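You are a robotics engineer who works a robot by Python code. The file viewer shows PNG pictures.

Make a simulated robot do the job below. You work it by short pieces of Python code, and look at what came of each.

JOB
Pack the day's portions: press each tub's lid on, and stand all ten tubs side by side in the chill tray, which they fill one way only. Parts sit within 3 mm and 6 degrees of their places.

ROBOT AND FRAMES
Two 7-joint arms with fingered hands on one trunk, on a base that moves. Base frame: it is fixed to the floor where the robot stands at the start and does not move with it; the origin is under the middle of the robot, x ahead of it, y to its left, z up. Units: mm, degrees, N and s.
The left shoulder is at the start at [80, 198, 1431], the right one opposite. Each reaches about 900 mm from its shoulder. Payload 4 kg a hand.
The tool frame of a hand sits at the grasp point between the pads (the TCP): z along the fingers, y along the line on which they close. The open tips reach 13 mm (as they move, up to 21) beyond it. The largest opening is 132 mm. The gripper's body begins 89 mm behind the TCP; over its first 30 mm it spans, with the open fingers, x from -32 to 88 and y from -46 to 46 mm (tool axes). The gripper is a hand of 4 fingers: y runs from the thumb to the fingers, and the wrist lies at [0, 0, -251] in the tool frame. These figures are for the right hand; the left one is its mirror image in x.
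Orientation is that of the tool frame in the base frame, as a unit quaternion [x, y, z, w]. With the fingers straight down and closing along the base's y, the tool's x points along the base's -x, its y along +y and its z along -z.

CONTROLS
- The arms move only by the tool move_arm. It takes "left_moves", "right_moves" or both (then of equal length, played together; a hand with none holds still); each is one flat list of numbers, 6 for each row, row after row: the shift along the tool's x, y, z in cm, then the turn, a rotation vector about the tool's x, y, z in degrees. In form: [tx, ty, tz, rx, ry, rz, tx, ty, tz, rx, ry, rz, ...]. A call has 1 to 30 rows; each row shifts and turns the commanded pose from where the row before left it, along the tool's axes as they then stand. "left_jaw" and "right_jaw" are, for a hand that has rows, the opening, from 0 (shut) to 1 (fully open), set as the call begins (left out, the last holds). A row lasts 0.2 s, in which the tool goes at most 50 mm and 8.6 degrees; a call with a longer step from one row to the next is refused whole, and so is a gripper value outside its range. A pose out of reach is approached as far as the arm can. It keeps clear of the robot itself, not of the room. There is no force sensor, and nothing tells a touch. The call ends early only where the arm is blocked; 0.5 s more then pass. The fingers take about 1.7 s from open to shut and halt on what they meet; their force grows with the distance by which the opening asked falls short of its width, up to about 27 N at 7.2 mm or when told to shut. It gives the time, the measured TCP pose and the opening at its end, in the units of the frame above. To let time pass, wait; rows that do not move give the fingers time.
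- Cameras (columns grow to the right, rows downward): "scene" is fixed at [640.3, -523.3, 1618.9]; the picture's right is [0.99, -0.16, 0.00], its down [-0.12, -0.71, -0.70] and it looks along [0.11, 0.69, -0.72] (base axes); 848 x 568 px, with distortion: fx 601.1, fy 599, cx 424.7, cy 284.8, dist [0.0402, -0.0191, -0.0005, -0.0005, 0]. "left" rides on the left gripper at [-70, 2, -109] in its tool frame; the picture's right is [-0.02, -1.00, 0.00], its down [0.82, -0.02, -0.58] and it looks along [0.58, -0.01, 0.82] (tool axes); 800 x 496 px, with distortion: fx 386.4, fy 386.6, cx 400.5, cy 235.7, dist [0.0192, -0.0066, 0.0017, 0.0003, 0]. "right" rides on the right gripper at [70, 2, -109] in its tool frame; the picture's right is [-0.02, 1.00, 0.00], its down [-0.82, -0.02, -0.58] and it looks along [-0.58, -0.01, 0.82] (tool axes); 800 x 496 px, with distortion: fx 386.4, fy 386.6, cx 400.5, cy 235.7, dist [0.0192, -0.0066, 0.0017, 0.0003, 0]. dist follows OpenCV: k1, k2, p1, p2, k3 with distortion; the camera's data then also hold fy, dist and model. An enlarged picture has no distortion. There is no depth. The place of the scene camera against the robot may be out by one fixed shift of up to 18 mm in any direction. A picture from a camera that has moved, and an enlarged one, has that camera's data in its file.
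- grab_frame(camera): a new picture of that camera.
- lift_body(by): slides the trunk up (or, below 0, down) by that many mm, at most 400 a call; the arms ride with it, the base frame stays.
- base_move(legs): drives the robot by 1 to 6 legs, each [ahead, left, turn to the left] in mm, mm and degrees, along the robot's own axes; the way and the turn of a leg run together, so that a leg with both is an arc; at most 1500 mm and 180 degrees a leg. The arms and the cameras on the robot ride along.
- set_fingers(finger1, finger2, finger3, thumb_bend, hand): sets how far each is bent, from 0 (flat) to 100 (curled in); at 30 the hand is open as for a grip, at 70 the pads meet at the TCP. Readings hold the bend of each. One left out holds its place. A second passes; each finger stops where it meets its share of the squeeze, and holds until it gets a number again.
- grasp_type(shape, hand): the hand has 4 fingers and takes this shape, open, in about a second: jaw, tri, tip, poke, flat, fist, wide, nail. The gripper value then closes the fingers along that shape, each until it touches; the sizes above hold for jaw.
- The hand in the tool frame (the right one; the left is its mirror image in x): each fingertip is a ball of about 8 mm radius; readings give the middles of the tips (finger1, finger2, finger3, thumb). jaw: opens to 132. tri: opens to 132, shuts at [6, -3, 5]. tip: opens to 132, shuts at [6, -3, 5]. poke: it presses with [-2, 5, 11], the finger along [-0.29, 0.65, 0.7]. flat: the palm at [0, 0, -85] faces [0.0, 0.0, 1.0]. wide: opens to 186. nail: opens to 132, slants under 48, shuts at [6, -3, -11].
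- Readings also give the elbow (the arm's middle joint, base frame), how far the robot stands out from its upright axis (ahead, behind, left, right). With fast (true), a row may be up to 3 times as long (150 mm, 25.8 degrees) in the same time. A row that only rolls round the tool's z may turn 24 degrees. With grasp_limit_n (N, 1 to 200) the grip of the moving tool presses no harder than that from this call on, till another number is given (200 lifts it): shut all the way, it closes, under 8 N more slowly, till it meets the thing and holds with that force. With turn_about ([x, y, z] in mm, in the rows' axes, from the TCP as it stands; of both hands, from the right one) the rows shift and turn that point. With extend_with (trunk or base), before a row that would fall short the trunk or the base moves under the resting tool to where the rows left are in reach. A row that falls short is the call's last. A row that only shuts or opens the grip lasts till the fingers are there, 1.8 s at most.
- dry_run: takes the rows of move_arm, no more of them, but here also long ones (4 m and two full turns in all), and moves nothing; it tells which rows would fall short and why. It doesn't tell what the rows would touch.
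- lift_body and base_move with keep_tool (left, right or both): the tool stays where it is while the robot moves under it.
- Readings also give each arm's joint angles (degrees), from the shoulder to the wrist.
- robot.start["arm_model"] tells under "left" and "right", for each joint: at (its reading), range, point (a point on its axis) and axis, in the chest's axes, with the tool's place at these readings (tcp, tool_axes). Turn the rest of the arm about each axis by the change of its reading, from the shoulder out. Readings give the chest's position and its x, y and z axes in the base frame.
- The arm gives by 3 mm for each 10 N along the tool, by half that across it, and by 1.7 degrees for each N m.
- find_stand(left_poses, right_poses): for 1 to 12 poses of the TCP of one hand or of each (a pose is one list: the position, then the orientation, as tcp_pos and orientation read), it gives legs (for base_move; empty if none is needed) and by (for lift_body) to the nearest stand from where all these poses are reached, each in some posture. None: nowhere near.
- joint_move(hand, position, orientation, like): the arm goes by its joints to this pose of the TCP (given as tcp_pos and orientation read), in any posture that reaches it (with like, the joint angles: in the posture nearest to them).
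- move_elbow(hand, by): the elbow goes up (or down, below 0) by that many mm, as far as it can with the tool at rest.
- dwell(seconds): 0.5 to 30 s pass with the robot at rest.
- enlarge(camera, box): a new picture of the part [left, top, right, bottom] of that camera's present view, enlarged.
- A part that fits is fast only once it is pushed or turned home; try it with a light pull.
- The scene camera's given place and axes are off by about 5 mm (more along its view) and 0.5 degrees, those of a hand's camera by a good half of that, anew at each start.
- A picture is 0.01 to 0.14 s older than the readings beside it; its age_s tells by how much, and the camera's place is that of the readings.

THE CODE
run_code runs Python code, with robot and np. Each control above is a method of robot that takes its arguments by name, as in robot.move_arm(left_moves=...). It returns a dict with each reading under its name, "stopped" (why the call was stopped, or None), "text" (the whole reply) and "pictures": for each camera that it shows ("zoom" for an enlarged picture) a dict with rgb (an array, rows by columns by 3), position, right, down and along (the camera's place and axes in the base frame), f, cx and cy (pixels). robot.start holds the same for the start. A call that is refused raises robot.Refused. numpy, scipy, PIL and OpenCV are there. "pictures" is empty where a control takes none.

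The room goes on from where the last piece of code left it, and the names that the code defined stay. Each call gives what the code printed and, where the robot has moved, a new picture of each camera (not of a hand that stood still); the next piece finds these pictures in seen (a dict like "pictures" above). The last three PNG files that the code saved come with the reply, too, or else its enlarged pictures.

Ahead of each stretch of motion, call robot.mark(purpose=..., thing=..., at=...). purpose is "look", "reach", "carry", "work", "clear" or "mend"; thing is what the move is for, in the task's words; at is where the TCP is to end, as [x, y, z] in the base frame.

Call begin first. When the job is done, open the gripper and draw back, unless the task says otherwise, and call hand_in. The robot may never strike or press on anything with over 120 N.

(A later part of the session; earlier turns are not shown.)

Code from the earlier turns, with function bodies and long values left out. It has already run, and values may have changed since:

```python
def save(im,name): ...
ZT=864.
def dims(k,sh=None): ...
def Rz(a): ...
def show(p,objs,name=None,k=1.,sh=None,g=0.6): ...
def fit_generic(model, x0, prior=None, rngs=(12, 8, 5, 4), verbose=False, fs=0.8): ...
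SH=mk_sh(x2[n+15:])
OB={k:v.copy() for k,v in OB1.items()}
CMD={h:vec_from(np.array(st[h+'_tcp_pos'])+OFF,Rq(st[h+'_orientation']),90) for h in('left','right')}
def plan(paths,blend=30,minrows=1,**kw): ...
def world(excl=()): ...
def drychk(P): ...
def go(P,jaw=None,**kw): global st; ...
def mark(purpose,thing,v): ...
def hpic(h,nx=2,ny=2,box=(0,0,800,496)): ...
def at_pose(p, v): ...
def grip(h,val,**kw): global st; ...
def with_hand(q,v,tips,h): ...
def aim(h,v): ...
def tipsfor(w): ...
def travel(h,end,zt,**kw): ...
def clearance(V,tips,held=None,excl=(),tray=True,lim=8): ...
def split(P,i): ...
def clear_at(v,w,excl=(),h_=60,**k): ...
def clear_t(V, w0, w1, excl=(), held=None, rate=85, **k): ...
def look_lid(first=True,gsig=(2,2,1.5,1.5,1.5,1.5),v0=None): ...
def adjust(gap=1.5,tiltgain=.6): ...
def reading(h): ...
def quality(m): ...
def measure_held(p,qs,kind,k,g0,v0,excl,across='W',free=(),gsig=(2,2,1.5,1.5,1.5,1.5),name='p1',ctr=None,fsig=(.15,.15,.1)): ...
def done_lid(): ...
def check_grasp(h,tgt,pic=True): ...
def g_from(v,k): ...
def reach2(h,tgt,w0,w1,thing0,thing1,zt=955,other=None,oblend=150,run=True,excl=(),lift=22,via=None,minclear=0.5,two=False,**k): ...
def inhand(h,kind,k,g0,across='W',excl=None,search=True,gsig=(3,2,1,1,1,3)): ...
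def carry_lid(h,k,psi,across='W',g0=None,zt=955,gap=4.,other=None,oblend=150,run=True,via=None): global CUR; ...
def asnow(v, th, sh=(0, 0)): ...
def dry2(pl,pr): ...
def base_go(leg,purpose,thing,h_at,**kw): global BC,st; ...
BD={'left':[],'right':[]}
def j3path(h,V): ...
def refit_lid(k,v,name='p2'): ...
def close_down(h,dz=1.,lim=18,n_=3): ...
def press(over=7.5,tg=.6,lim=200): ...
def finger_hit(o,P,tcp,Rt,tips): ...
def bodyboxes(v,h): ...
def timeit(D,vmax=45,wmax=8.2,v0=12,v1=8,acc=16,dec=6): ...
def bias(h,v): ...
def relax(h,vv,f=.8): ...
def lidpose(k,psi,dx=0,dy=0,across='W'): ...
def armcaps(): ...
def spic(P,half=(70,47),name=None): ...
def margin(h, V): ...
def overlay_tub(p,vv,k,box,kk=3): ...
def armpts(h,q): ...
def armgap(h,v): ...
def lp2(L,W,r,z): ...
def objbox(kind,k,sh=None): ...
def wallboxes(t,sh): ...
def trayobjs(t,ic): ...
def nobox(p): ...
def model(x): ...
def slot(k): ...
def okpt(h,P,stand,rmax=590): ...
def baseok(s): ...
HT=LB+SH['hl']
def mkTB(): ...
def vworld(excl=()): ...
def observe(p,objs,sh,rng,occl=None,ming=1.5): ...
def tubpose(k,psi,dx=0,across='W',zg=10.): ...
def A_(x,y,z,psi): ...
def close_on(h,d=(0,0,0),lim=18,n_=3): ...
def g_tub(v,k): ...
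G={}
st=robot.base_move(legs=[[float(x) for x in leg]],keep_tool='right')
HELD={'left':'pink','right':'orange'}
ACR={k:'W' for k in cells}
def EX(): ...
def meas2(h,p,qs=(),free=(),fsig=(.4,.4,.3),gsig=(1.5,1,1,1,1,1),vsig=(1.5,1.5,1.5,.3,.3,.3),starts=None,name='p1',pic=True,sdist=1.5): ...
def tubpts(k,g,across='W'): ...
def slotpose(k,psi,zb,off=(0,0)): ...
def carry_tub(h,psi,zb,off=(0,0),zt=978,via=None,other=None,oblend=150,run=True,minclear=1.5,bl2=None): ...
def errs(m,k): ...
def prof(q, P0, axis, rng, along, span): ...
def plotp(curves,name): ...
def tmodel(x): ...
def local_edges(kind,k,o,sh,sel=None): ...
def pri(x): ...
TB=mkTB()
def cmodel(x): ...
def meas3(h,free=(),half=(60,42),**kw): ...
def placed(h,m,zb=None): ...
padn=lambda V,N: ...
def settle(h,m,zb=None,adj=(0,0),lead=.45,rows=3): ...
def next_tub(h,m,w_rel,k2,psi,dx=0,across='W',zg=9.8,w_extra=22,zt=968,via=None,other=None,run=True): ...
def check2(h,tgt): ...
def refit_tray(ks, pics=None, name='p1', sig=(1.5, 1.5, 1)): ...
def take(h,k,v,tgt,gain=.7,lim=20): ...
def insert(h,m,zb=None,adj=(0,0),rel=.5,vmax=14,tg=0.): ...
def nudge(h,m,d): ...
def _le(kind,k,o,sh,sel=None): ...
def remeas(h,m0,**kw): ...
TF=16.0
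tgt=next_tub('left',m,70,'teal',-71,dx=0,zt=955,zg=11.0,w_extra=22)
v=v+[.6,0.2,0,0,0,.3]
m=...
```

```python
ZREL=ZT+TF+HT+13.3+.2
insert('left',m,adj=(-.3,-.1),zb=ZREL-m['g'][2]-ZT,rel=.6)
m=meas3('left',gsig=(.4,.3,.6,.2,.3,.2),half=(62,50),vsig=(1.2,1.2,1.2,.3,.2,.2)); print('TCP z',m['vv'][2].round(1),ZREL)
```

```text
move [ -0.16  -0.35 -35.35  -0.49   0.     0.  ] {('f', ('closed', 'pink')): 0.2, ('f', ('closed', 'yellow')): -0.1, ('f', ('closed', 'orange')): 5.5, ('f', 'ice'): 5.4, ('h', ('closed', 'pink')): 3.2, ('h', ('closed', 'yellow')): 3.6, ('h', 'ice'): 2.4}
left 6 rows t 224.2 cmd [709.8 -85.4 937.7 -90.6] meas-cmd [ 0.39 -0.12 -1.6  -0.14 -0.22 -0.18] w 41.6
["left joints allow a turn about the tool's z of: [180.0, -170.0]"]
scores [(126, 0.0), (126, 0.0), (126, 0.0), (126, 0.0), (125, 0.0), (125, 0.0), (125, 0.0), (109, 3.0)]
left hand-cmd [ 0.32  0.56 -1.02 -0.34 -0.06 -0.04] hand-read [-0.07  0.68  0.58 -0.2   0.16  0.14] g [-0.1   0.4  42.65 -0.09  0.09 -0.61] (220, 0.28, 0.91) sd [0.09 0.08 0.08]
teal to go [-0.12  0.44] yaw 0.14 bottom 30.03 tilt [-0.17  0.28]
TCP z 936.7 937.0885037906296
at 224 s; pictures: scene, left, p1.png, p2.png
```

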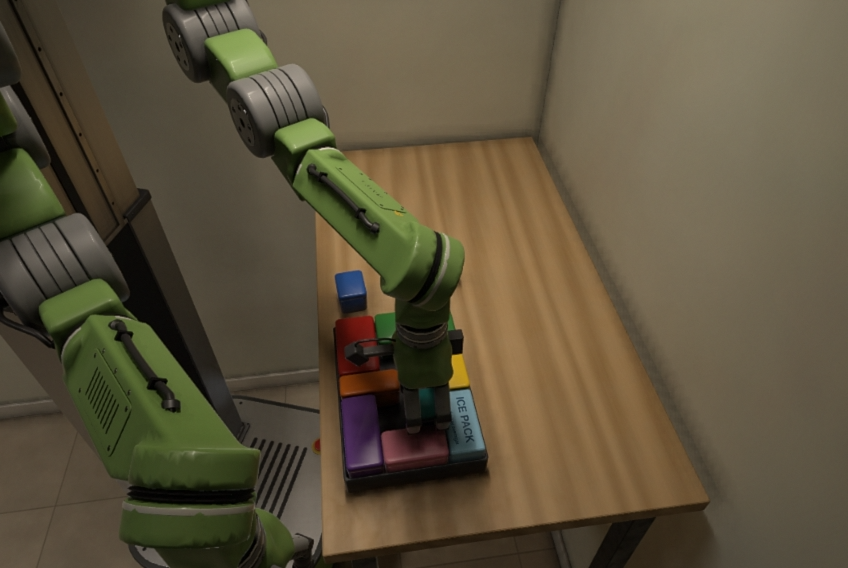

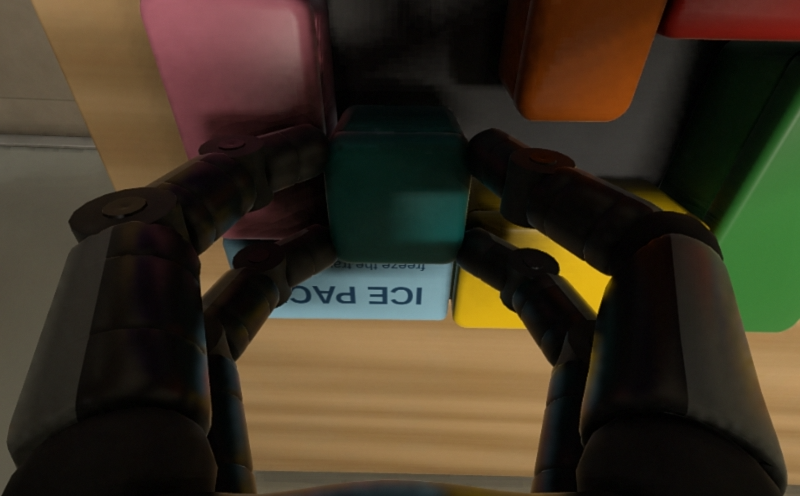

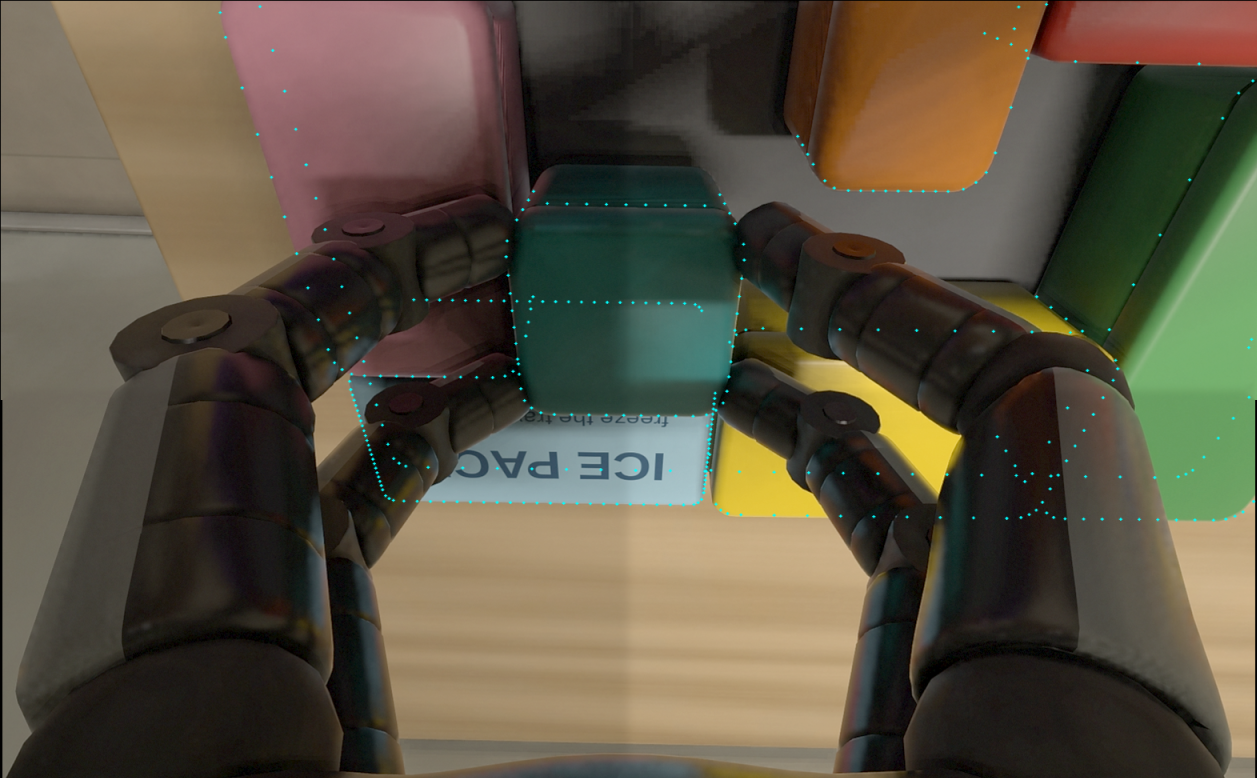

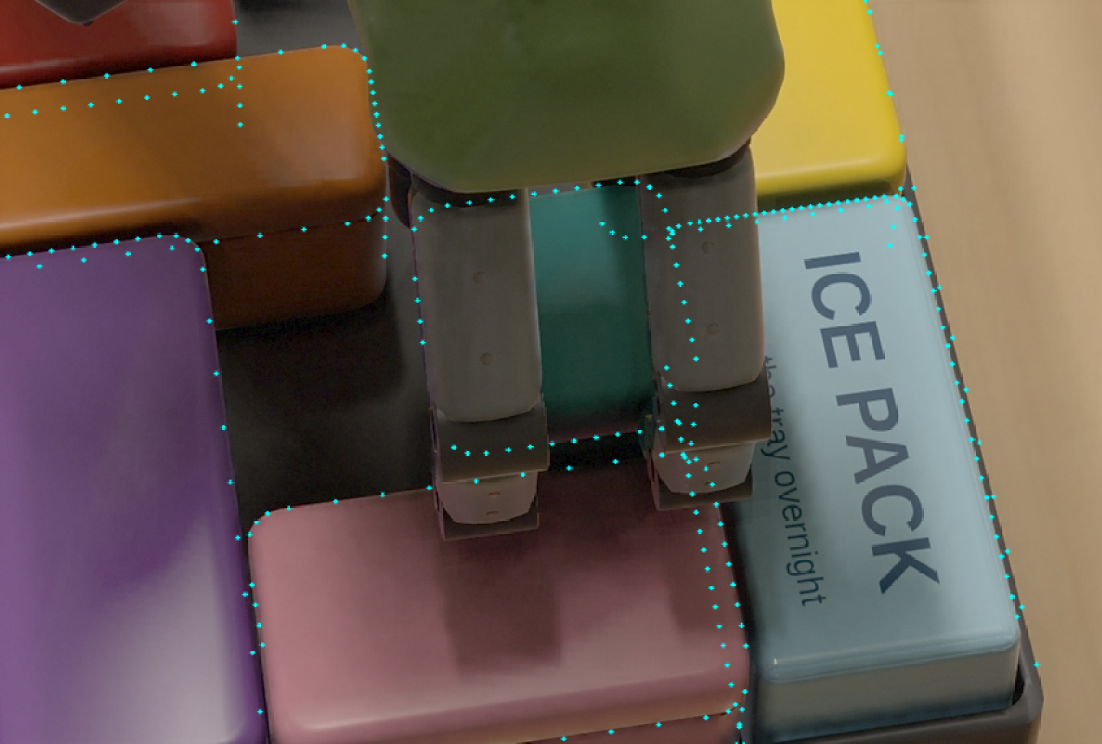

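```python
def letgo(h,m,extra=7):
    k=HELD[h]; w=dims(k)[1 if ACR[k]=='W' else 0]
    mark('clear',k+' tub',CMD[h]); grip(h,(w+extra)/132); placed(h,m); OB['tub',k]=slot(k).copy()
    p=hpic(h); s=slot(k); q=spic([s[0],s[1],ZT+48],(62,50)); q['caps']=[c_ for c_ in q['caps'] if c_[2][1]!=45]
    m2=meas2(h,p,[q],free=[k],fsig=(1.5,1.5,1.5)); OB['tub',k]=OB['tub',k]+m2['free'][k]; return m2
m2=letgo('left',m)
```

```text
t 225.3 w 52.0 [[-18.2, 34.7, 4.9], [18.5, 33.7, 4.7], [17.9, -34.4, 5.1], [-18.4, -33.8, 5.5]] None
scores [(134, 0.0), (133, 0.1), (128, 0.0), (128, 0.0), (115, 1.7), (113, 1.8), (113, 1.5), (106, 3.1)]
left hand-cmd [ 0.34  0.65 -0.65 -0.32 -0.07 -0.08] hand-read [ 0.05  0.77  0.64 -0.19  0.15  0.1 ] g [0. 0. 0. 0. 0. 0.] (238, 0.24, 0.94) sd [0.09 0.09 0.08]
    teal [ 0.99  0.01 -0.34] [0.09 0.08 0.27]
at 225 s; pictures: scene, left, p1.png, p2.png
```

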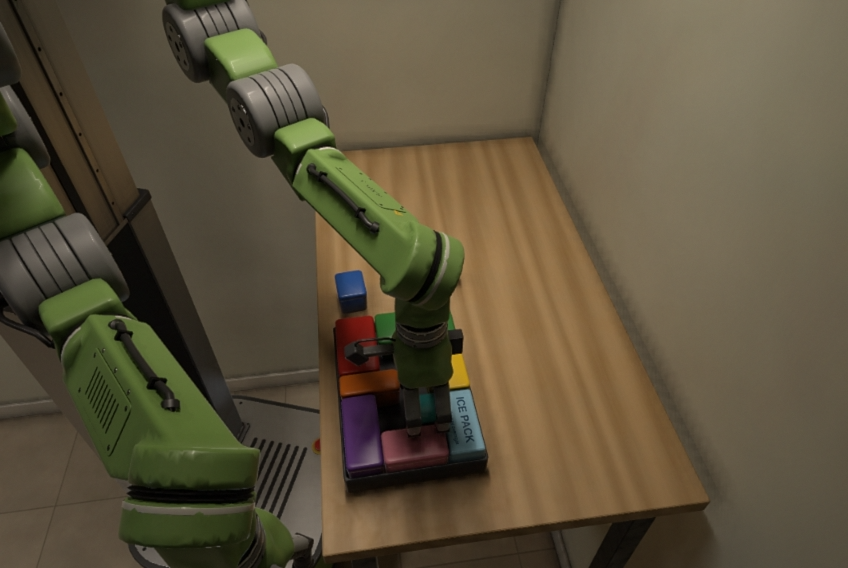

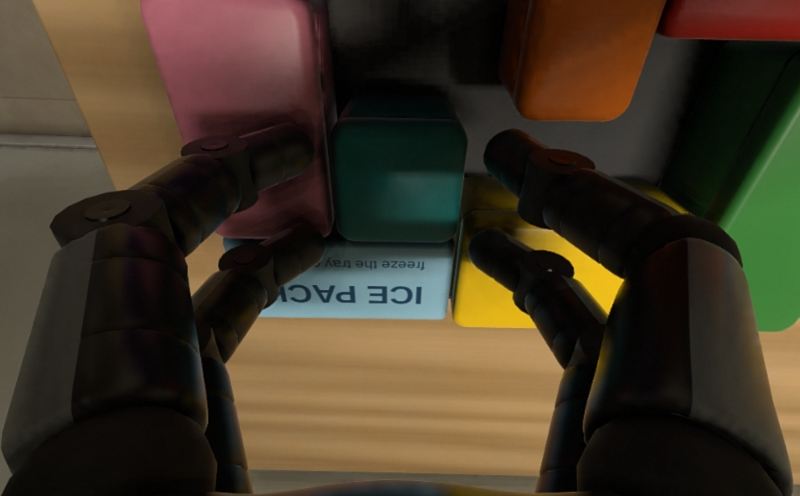

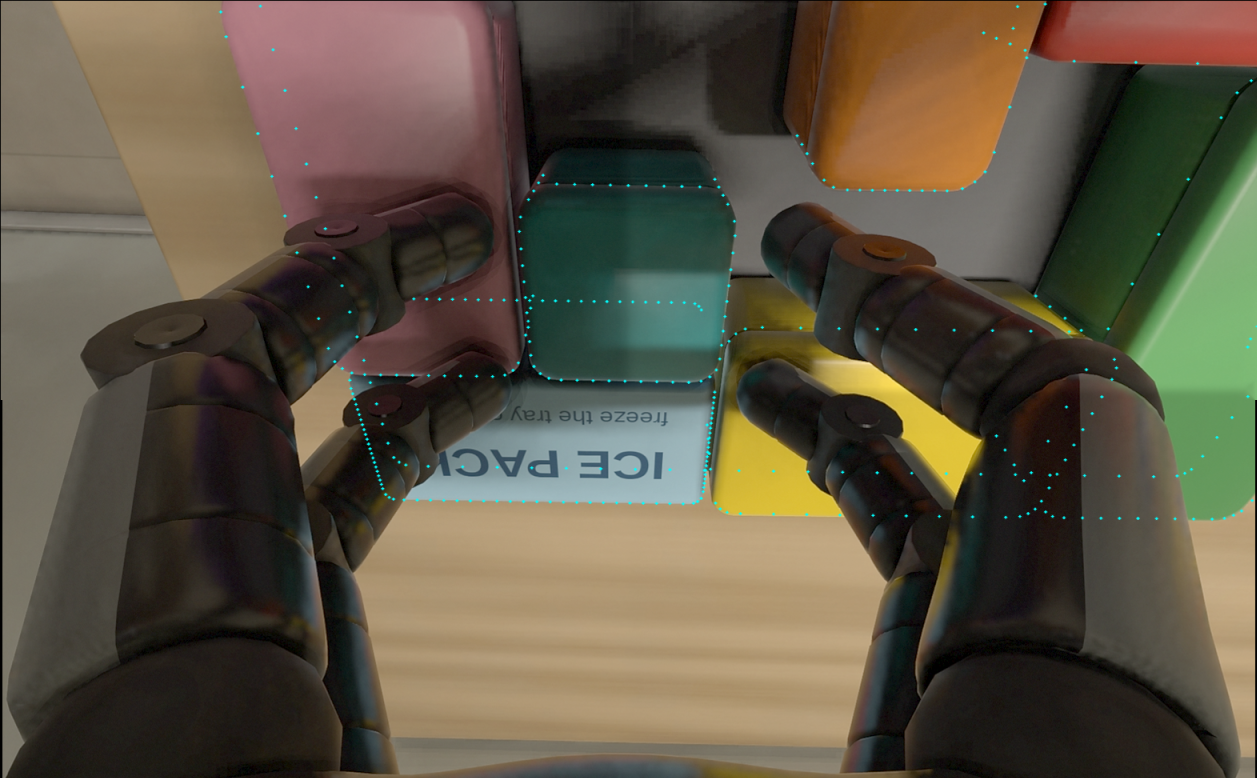

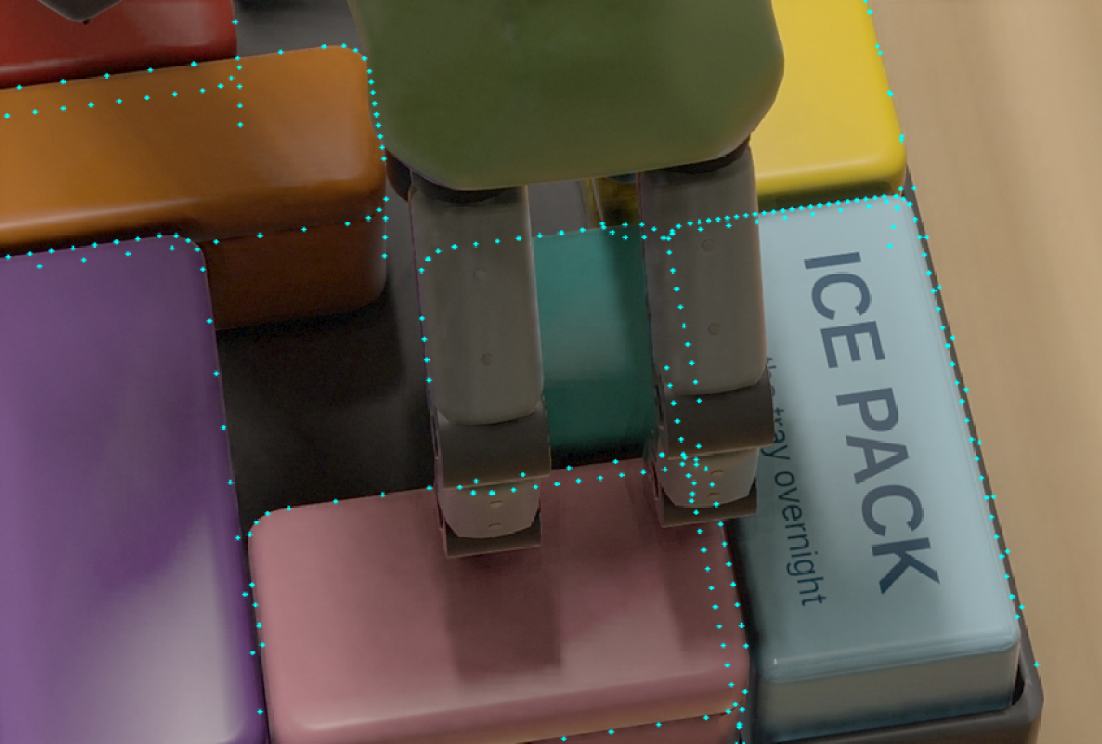

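```python
def reach_tub(h,k2,psi,dx=0,across='W',zg=11.,w_extra=20,zt=962,via=None,run=True,minrear=-104):
    ACR[k2]=across; tgt=tubpose(k2,psi,dx,across,zg); end=aim(h,tgt); w1=dims(k2)[1 if across=='W' else 0]+w_extra
    wps,bl=travel(h,end,zt); bl[0]=(min(bl[0][0],14),50)
    if via is not None: wps.insert(1,via); bl.insert(1,(150,150))
    P=plan({h:wps},blend={h:bl},v0=12,v1=5); b=np.linspace(bias(h,CMD[h]),bias(h,tgt),len(P[h]))*[1,1,1,0,0,0]
    dr=drychk(P); cl=clear_t(P[h][1:]+b[1:],st[h+'_gripper_width'],w1,excl=EX(),tray=TB); mg=margin(h,P[h]); print(len(P[h])-1,'rows',dr,cl,mg,'first rise',(P[h][1]-P[h][0]).round(1))
    if not run or 'every row' not in dr or min(list(cl.values())+[9])<1.5 or mg['rear']<minrear: return None
    mark('reach',k2+' tub',end)
    if go(P,jaw={h:w1/132}): return tgt
BD['left'].append((CMD['left'].copy(),m2['vv']-CMD['left']))
tgt=reach_tub('left','gray',8,across='L',zg=10.6,w_extra=16)
if tgt is not None: v=check2('left',tgt); qs=refit_tray(['orange','pink','purple','yellow','teal'])
```

```text
18 rows every row is in reach {('f', ('closed', 'gray')): 7.7} {'rear': -103, 'j7': (6, 81), 'short': 0.0, 'j6': -115} first rise [ 0.3  2.7 16.4  1.2  0.   0. ]
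left 18 rows t 229.4 cmd [733.4 144.4 908.5   8.1] meas-cmd [ 0.09 -1.4  -0.52 -0.14  0.01 -0.06] w 73.6
["left joints allow a turn about the tool's z of: [270.0, -90.0]"]
scores [(41, 0.0), (41, 0.0), (27, 0.4), (19, 1.1), (19, 1.1), (19, 1.1), (17, 1.0), (14, 0.6)]
left hand-cmd [ 0.22  0.15 -0.1  -0.02  0.02  0.29] hand-read [0.13 1.55 0.42 0.12 0.01 0.35] g [0. 0. 0. 0. 0. 0.] (114, 0.18, 0.99) sd [0.08 0.04 0.11]
off target [ 0.5  0.1  0.   0.  -0.1  0.3]
(296, 0.2, 0.97)
orange moved [-0.02 -0.01 -0.01] sd [0.04 0.07 0.17] off slot [0.07 0.58 0.27]
pink moved [0.01 0.04 0.08] sd [0.05 0.05 0.12] off slot [ 0.11 -0.76  0.08]
purple moved [-0.02 -0.    0.03] sd [0.05 0.08 0.1 ] off slot [ 0.48 -0.97  0.33]
yellow moved [ 0.06 -0.02  0.09] sd [0.07 0.08 0.13] off slot [0.65 0.91 0.11]
teal moved [ 1.12 -0.09  0.3 ] sd [0.05 0.06 0.21] off slot [ 2.1  -0.08 -0.05]
at 229 s; pictures: scene, left, p3.png, p1.png
```

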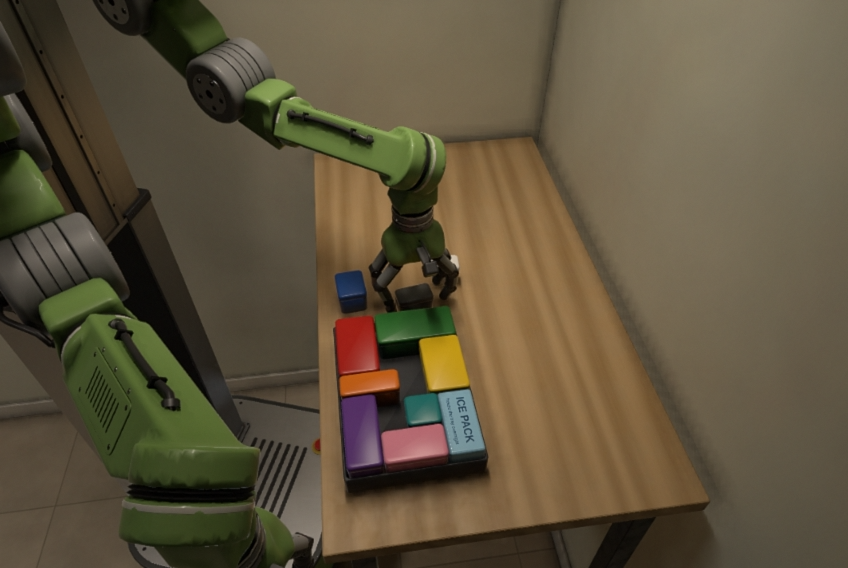

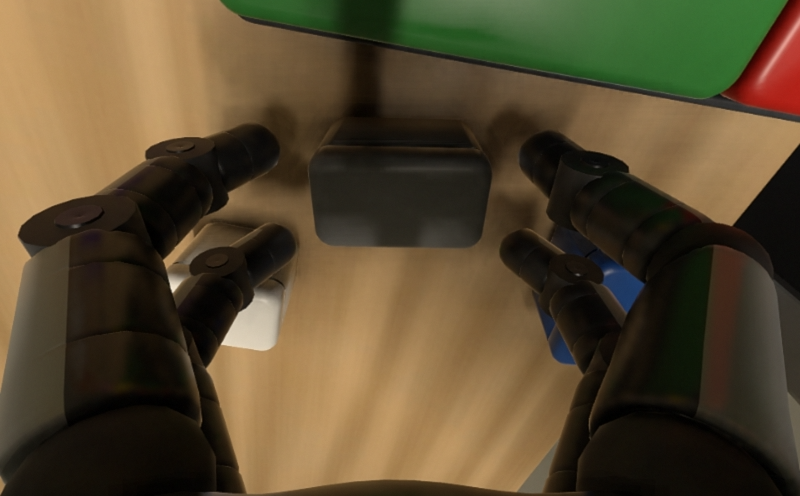

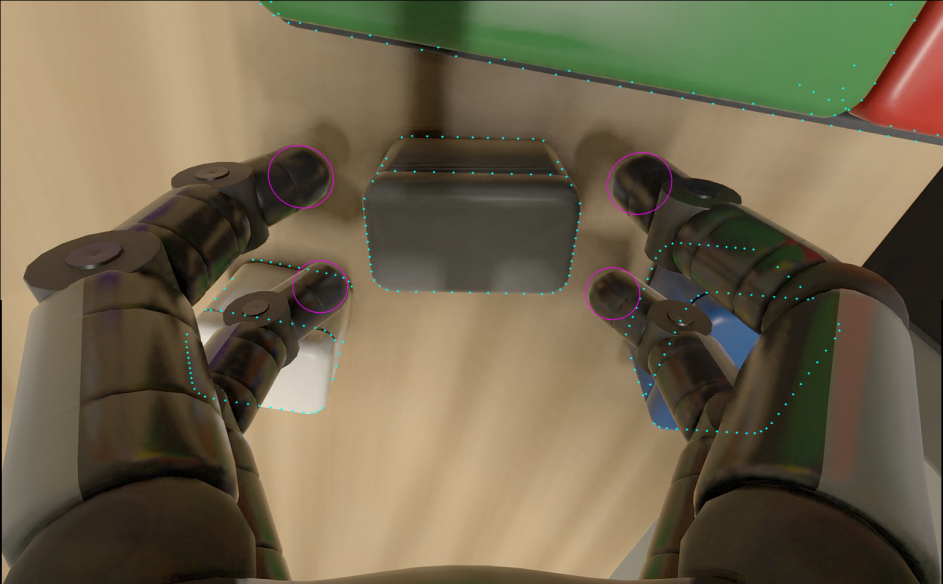

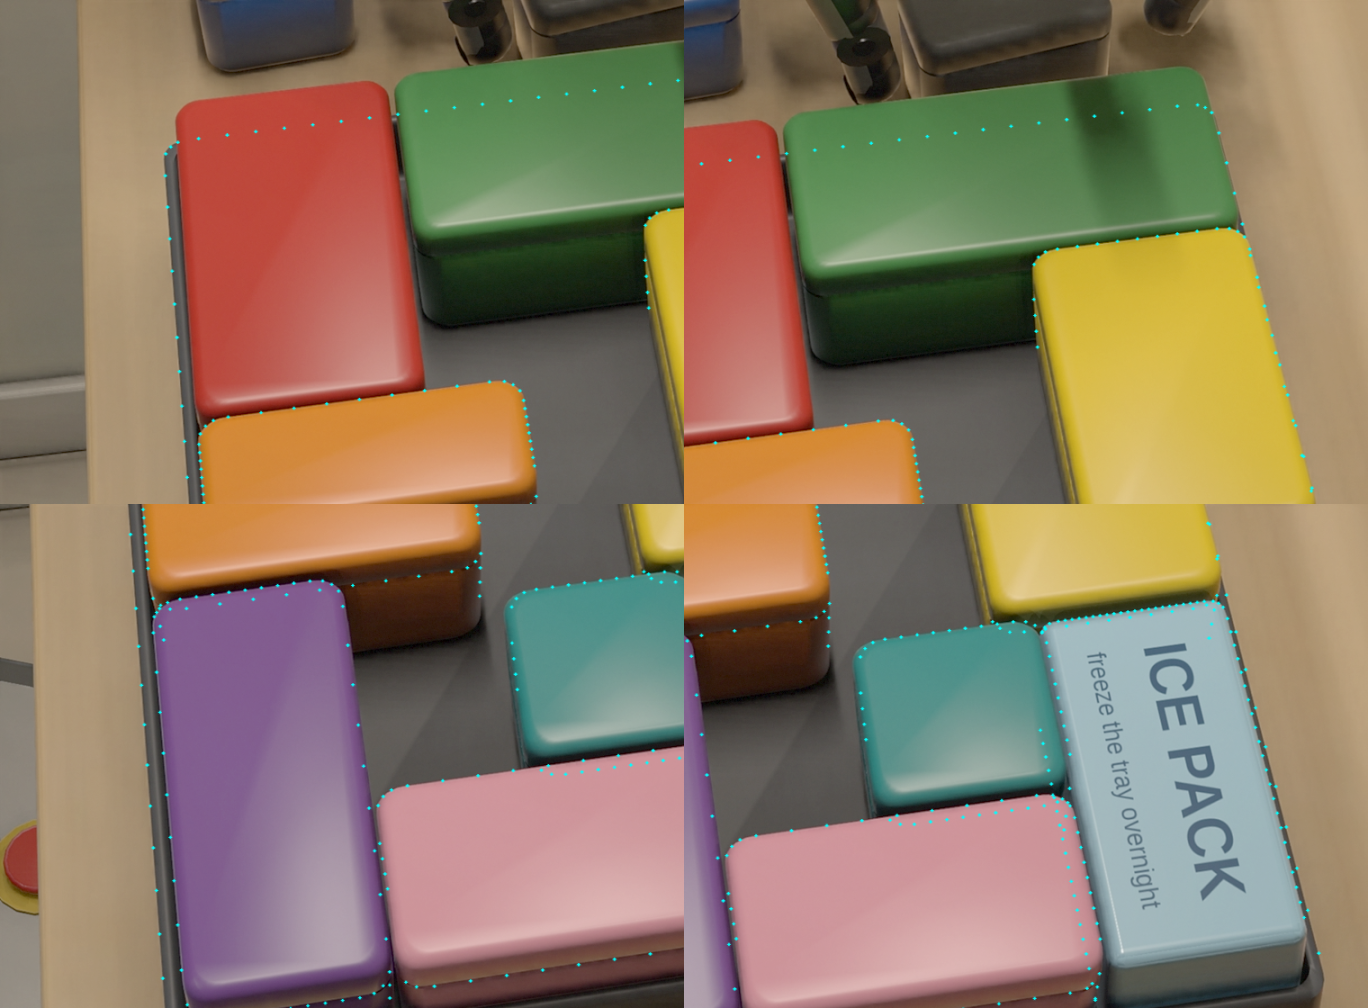

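```python
close_on('left',(-.3,0,0),lim=16); g=g_tub(v+[-.3,0,0,0,0,0],'gray'); g[1]=0; G['gray']=g; HELD['left']='gray'; print(g.round(1))
gg=inhand('left','closed','gray',g,across='L',gsig=(1.5,1,.5,.5,.5,1.5))
```

```text
left 4 rows t 231.3 cmd [733.1 144.4 908.5   8.1] meas-cmd [-0.01 -1.7  -0.12 -0.14 -0.15 -0.07] w 38.7
["left joints allow a turn about the tool's z of: [270.0, -90.0]"]
[[-17.8, 12.8, 1.0], [18.3, 30.4, 5.4], [17.7, -17.1, 2.1], [-19.0, -27.2, 4.2]]
[-0.1  0.  44.4  0.   0.   0. ]
in hand [ 1.15  0.21 44.08  0.07 -0.01  0.68] (19, 0.26, 0.68)
at 231 s; pictures: scene, left, p3.png
```

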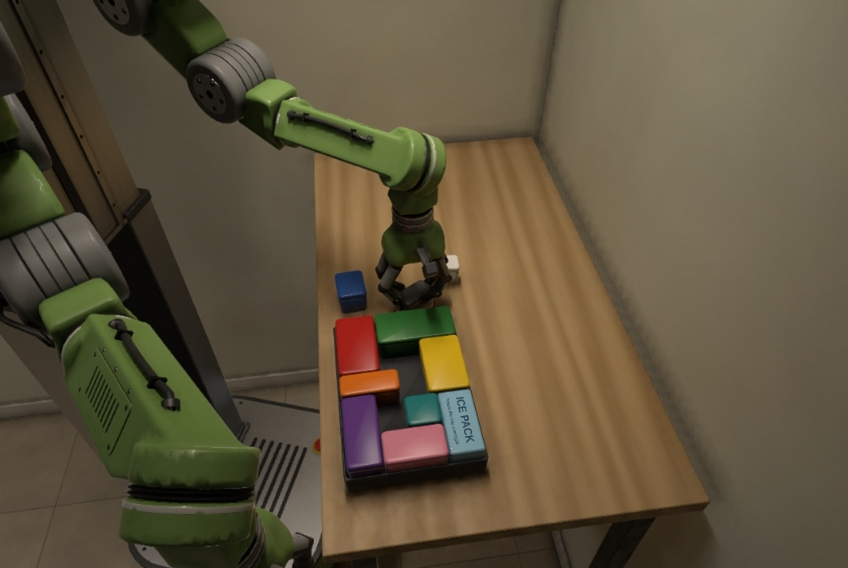

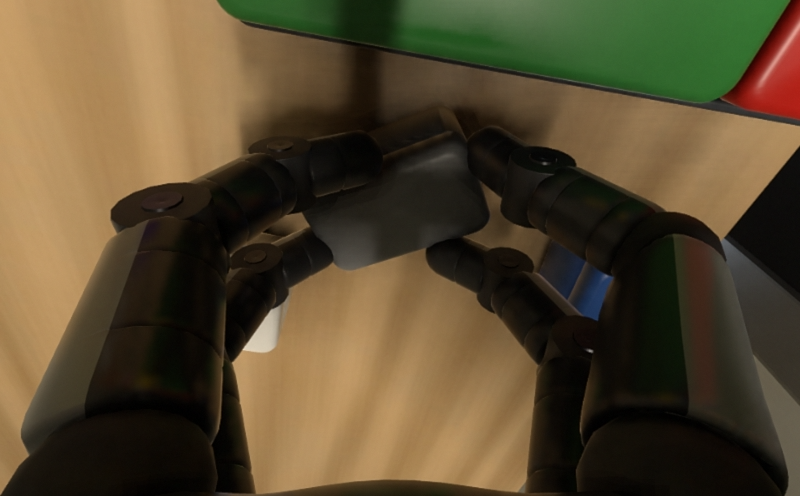

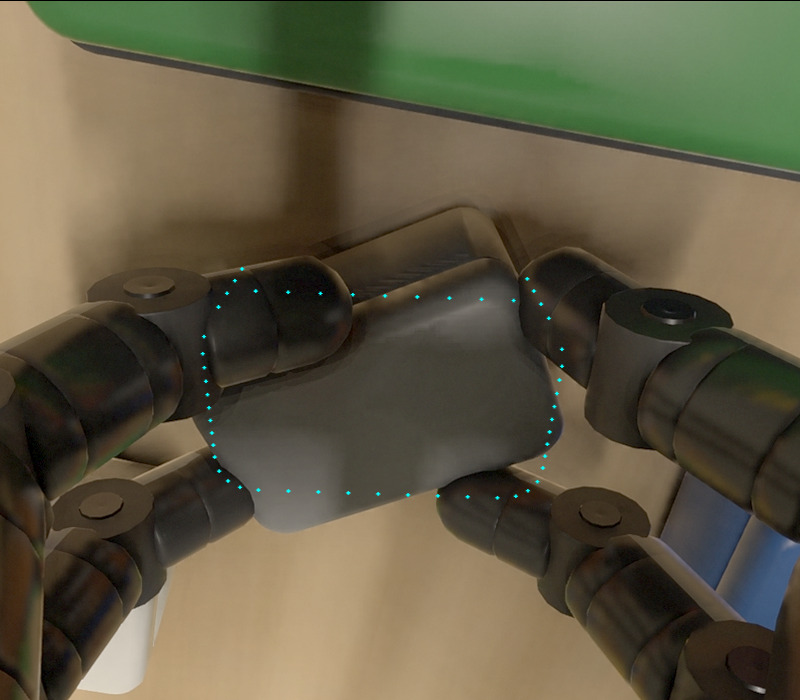

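```python
p=hpic('left'); vv=v+[-.3,0,0,0,0,0]; q=at_pose(p,vv); qs_=spic([733,144,ZT+30],(45,32)); qs_['caps']=[c_ for c_ in qs_['caps'] if c_[2][1]!=45]; q2=with_hand(qs_,vv,p['tips'],'left'); best=[]; oc=world([('tub','gray')])
HELD['left']=None
for dy in(-30,-25,-20,20,25,30):
    for d in([0,0],[2,0],[-2,0],[0,2],[0,-2]):
        ob=lambda x:[('closed','gray',np.array([733+x[0],144.4+x[1],ZT+x[3]]),Rz(8+x[2]))]; mo=lambda x:[(q,ob(x),SH,oc),(q2,ob(x),SH,oc)]
        x,sd,e=fit_generic(mo,[*d,dy,0],prior=lambda x:x/np.array([5,5,60,.7]),rngs=(14,10,7,5,3)); best.append((quality(mo(x)),x,e))
best.sort(key=lambda b:-b[0]); x=best[0][1]; print([(round(b[0]),b[1].round(1)) for b in best[:4]])
save(show(q,ob(x))[100:700,400:1200],'p1'); save(show(q2,ob(x)),'p2'); GRAYNOW=np.array([733+x[0],144.4+x[1],8+x[2]])
```

```text
[(9, array([ 0.7,  2.6, 23.6,  0.7])), (9, array([ 0.7,  2.6, 23.6,  0.7])), (9, array([ 0.7,  2.6, 23.7,  0.7])), (9, array([ 0.7,  2.6, 23.6,  0.7]))]
at 231 s; pictures: p1.png, p2.png
```

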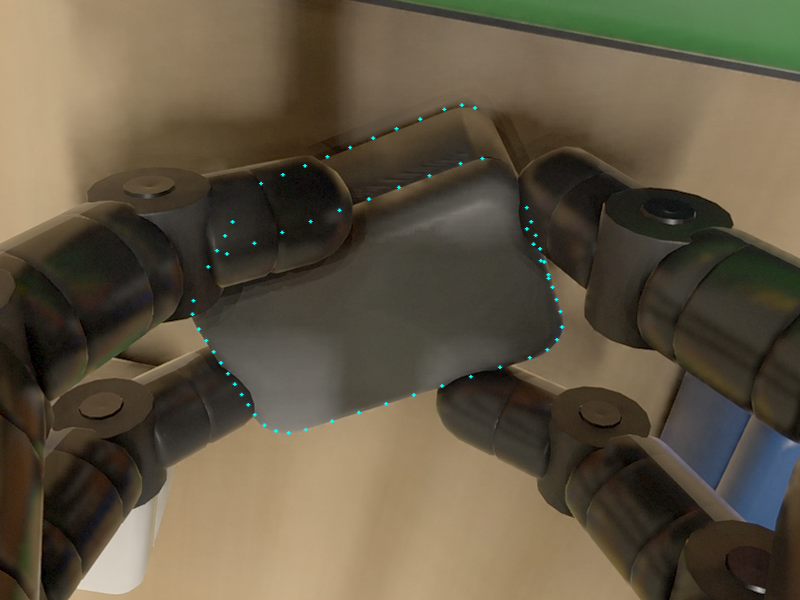

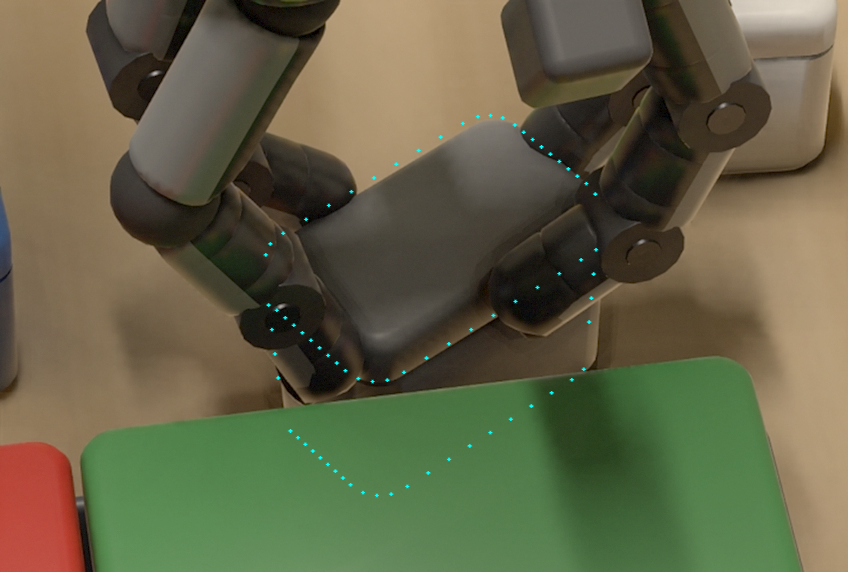

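```python
ACR['gray']='W'
for d in([0,10],[0,14],[-5,12],[-8,13],[-12,14],[-12,18]):
    OB['tub','gray']=GRAYNOW+[*d,0]; v1=vv+[*d,0,0,0,0]
    print(d,'open',clear_at(v1,74,tray=TB,lim=9),'regrip',clear_at(tubpose('gray',-58,0,'W',10.8),50,tray=TB,lim=9))
```

```text
[0, 10] open {('f', ('closed', 'gray')): 8.6, ('f', ('closed', 'white')): 5.6} regrip {('f', ('closed', 'gray')): 7.6, ('f', ('closed', 'green')): 4.7}
[0, 14] open {('f', ('closed', 'gray')): 8.6, ('f', ('closed', 'white')): 1.6} regrip {('f', ('closed', 'gray')): 7.6, ('f', ('closed', 'green')): 8.7}
[-5, 12] open {('f', ('closed', 'gray')): 8.6, ('f', ('closed', 'white')): 4.0} regrip {('f', ('closed', 'gray')): 7.6, ('f', ('closed', 'green')): 6.7}
[-8, 13] open {('f', ('closed', 'gray')): 8.6, ('f', ('closed', 'white')): 4.0} regrip {('f', ('closed', 'gray')): 7.6, ('f', ('closed', 'green')): 7.8}
[-12, 14] open {('f', ('closed', 'blue')): 6.6, ('f', ('closed', 'gray')): 8.6, ('f', ('closed', 'white')): 4.3} regrip {('f', ('closed', 'gray')): 7.6, ('f', ('closed', 'green')): 8.8}
[-12, 18] open {('f', ('closed', 'blue')): 6.9, ('f', ('closed', 'gray')): 8.6, ('f', ('closed', 'white')): 1.6} regrip {('f', ('closed', 'gray')): 7.6}
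at 231 s; pictures: none, as the robot has not moved
```

```python
c=CMD['left'].copy(); e=c+[-5,11,0,0,0,0]; mark('mend','gray tub',e); go(plan({'left':[e]},v0=4,v1=4,minrows=2))
grip('left',68/132); OB['tub','gray']=GRAYNOW+[-5,11,0]
p=hpic('left'); q=spic([728,158,ZT+30],(55,40)); q['caps']=[c_ for c_ in q['caps'] if c_[2][1]!=45]
m2=meas2('left',p,[q],free=['gray'],fsig=(3,3,4)); OB['tub','gray']=OB['tub','gray']+m2['free']['gray']; print(OB['tub','gray'])
```

```text
left 2 rows t 232.2 cmd [728.1 155.4 908.5   8.1] meas-cmd [-0.01  0.4   0.08 -0.14 -0.15 -0.07] w 37.4
["left joints allow a turn about the tool's z of: [260.0, -90.0]"]
t 233.5 w 67.8 [[-18.3, 40.6, 4.9], [18.1, 42.4, 5.2], [18.4, -41.0, 4.9], [-17.9, -41.8, 5.0]] None
scores [(80, 0.0), (80, 0.0), (80, 0.0), (80, 0.0), (80, 0.0), (80, 0.0), (80, 0.0), (68, 1.4)]
left hand-cmd [ 0.53  0.28 -0.91 -0.17  0.01  0.17] hand-read [ 1.14  0.08 -0.49 -0.02  0.17  0.24] g [0. 0. 0. 0. 0. 0.] (234, 0.18, 0.98) sd [0.19 0.07 0.2 ]
    gray [ 0.24 -0.48  1.93] [0.17 0.17 0.32]
[728.94 157.48  33.57]
at 234 s; pictures: scene, left, p1.png, p2.png
```

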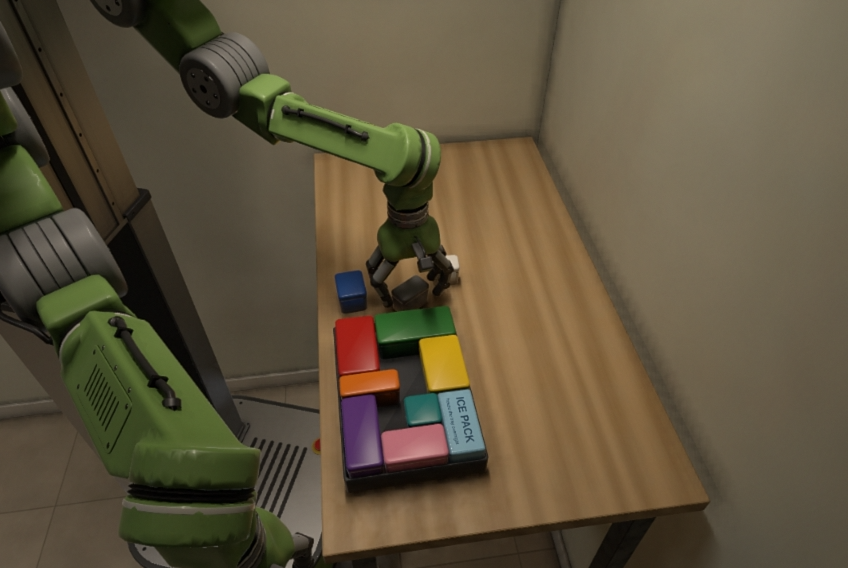

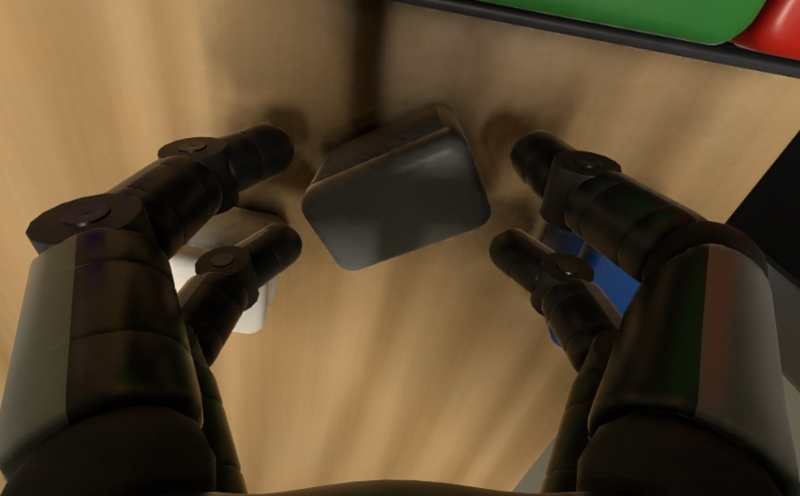

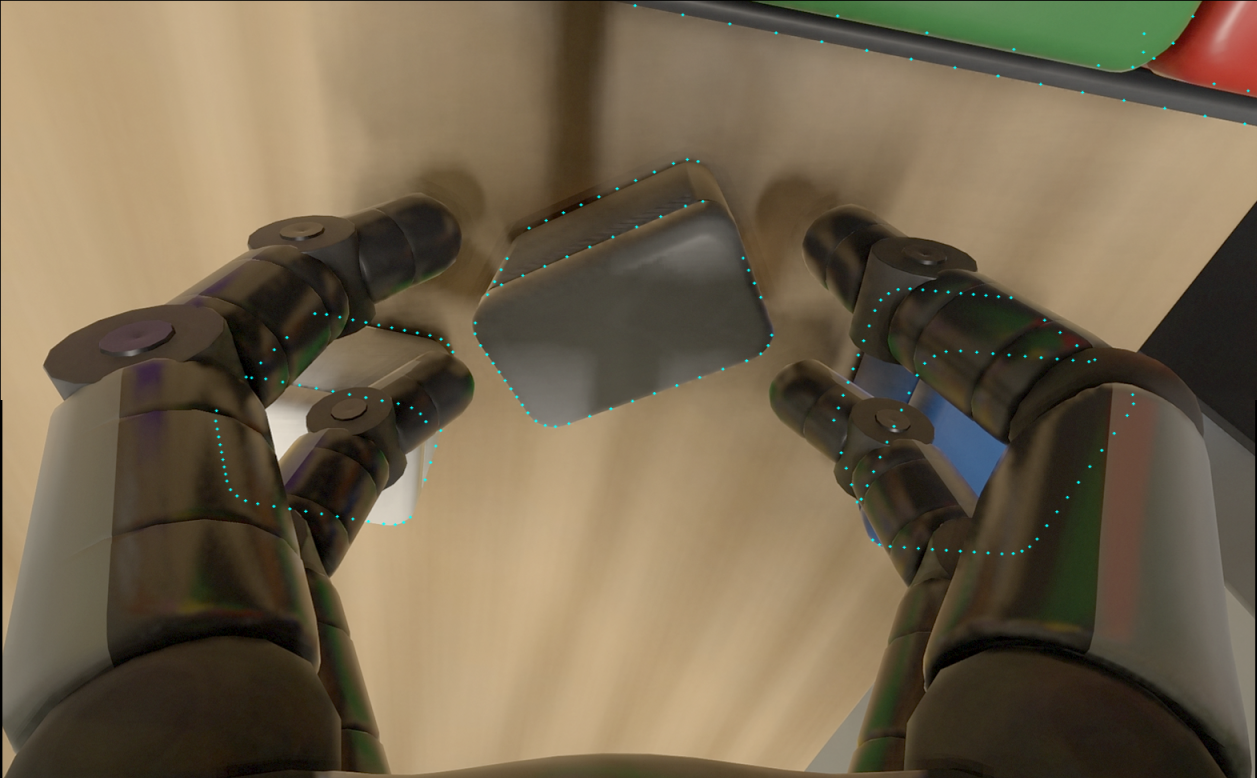

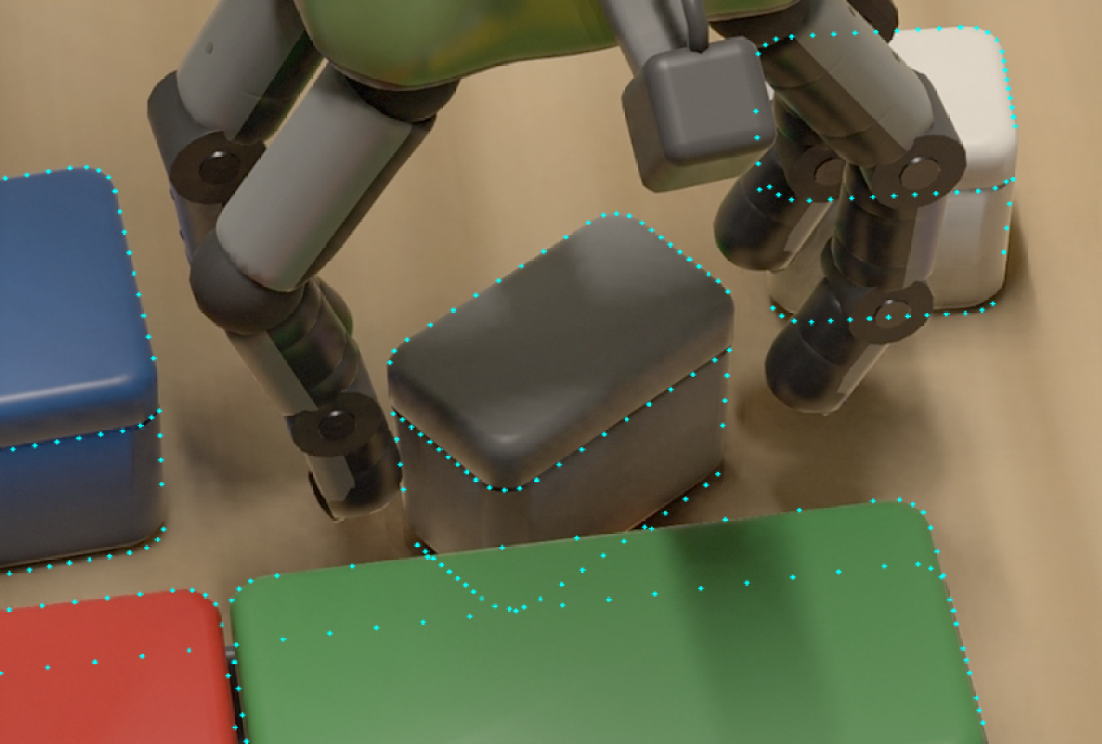

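```python
tgt=tubpose('gray',-57,0,'W',10.8); end=aim('left',tgt); c=CMD['left'].copy(); up=c+[0,0,26,0,0,0]; ov=end+[0,0,26,0,0,0]
P=plan({'left':[up,ov,end]},blend={'left':[(8,2),(2,8)]},v0=12,v1=5); print(P['left'][:,2:4].round(0).T)
cl=clear_t(P['left'],68,54,tray=TB); dr=drychk(P); print(dr,cl,margin('left',P['left']))
if 'every row' in dr and min(cl.values())>1.5:
    mark('mend','gray tub',end); go(P,jaw={'left':54/132}); v=check2('left',tgt)
```

```text
[[909. 928. 932. 934. 934. 935. 935. 934. 933. 932. 930. 924. 913. 909.]
 [  8.   8.   1.  -7. -15. -23. -31. -39. -45. -50. -54. -56. -56. -56.]]
every row is in reach {('f', ('closed', 'gray')): 0.1, ('f', ('closed', 'white')): 6.4, ('f', ('closed', 'green')): 4.4} {'rear': -106, 'j7': (18, 81), 'short': 0.0, 'j6': -116}
at 234 s; pictures: scene
```

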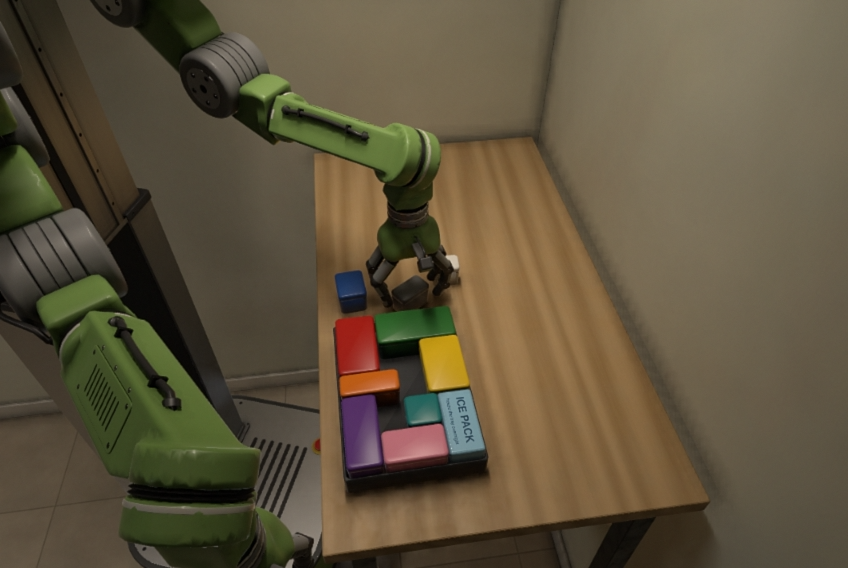

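```python
A,B=split(P,1); c1=clearance(A['left'],tipsfor(68),tray=TB); c2=clear_t(B['left'],68,50,tray=TB); print(c1,c2)
if min(list(c1.values())+list(c2.values()))>2:
    mark('mend','gray tub',end); go(A); go(B,jaw={'left':50/132}); v=check2('left',tgt)
```

```text
{('f', ('closed', 'gray')): 6.4, ('f', ('closed', 'white')): 6.4} {('f', ('closed', 'gray')): 7.4, ('f', ('closed', 'green')): 5.6}
left 1 rows t 234.2 cmd [728.1 155.4 927.9   7.8] meas-cmd [ 0.39  0.79 -2.21  0.13 -0.15 -0.07] w 67.8
["left joints allow a turn about the tool's z of: [270.0, -90.0]"]
left 12 rows t 237.1 cmd [729.1 157.4 908.7 -56.4] meas-cmd [-0.63  0.76 -0.41  0.    0.14 -0.16] w 49.8
["left joints allow a turn about the tool's z of: [200.0, -160.0]"]
scores [(34, 0.0), (34, 0.1), (34, 0.1), (34, 0.1), (33, 0.1), (33, 0.1), (33, 0.1), (33, 0.1)]
left hand-cmd [ 0.63  0.8  -0.54  0.17  0.31  0.13] hand-read [ 1.26  0.04 -0.13  0.17  0.17  0.29] g [0. 0. 0. 0. 0. 0.] (128, 0.15, 1.0) sd [0.14 0.11 0.19]
off target [ 0.8  0.8 -0.4  0.2  0.2  0.1]
at 237 s; pictures: scene, left, p3.png
```

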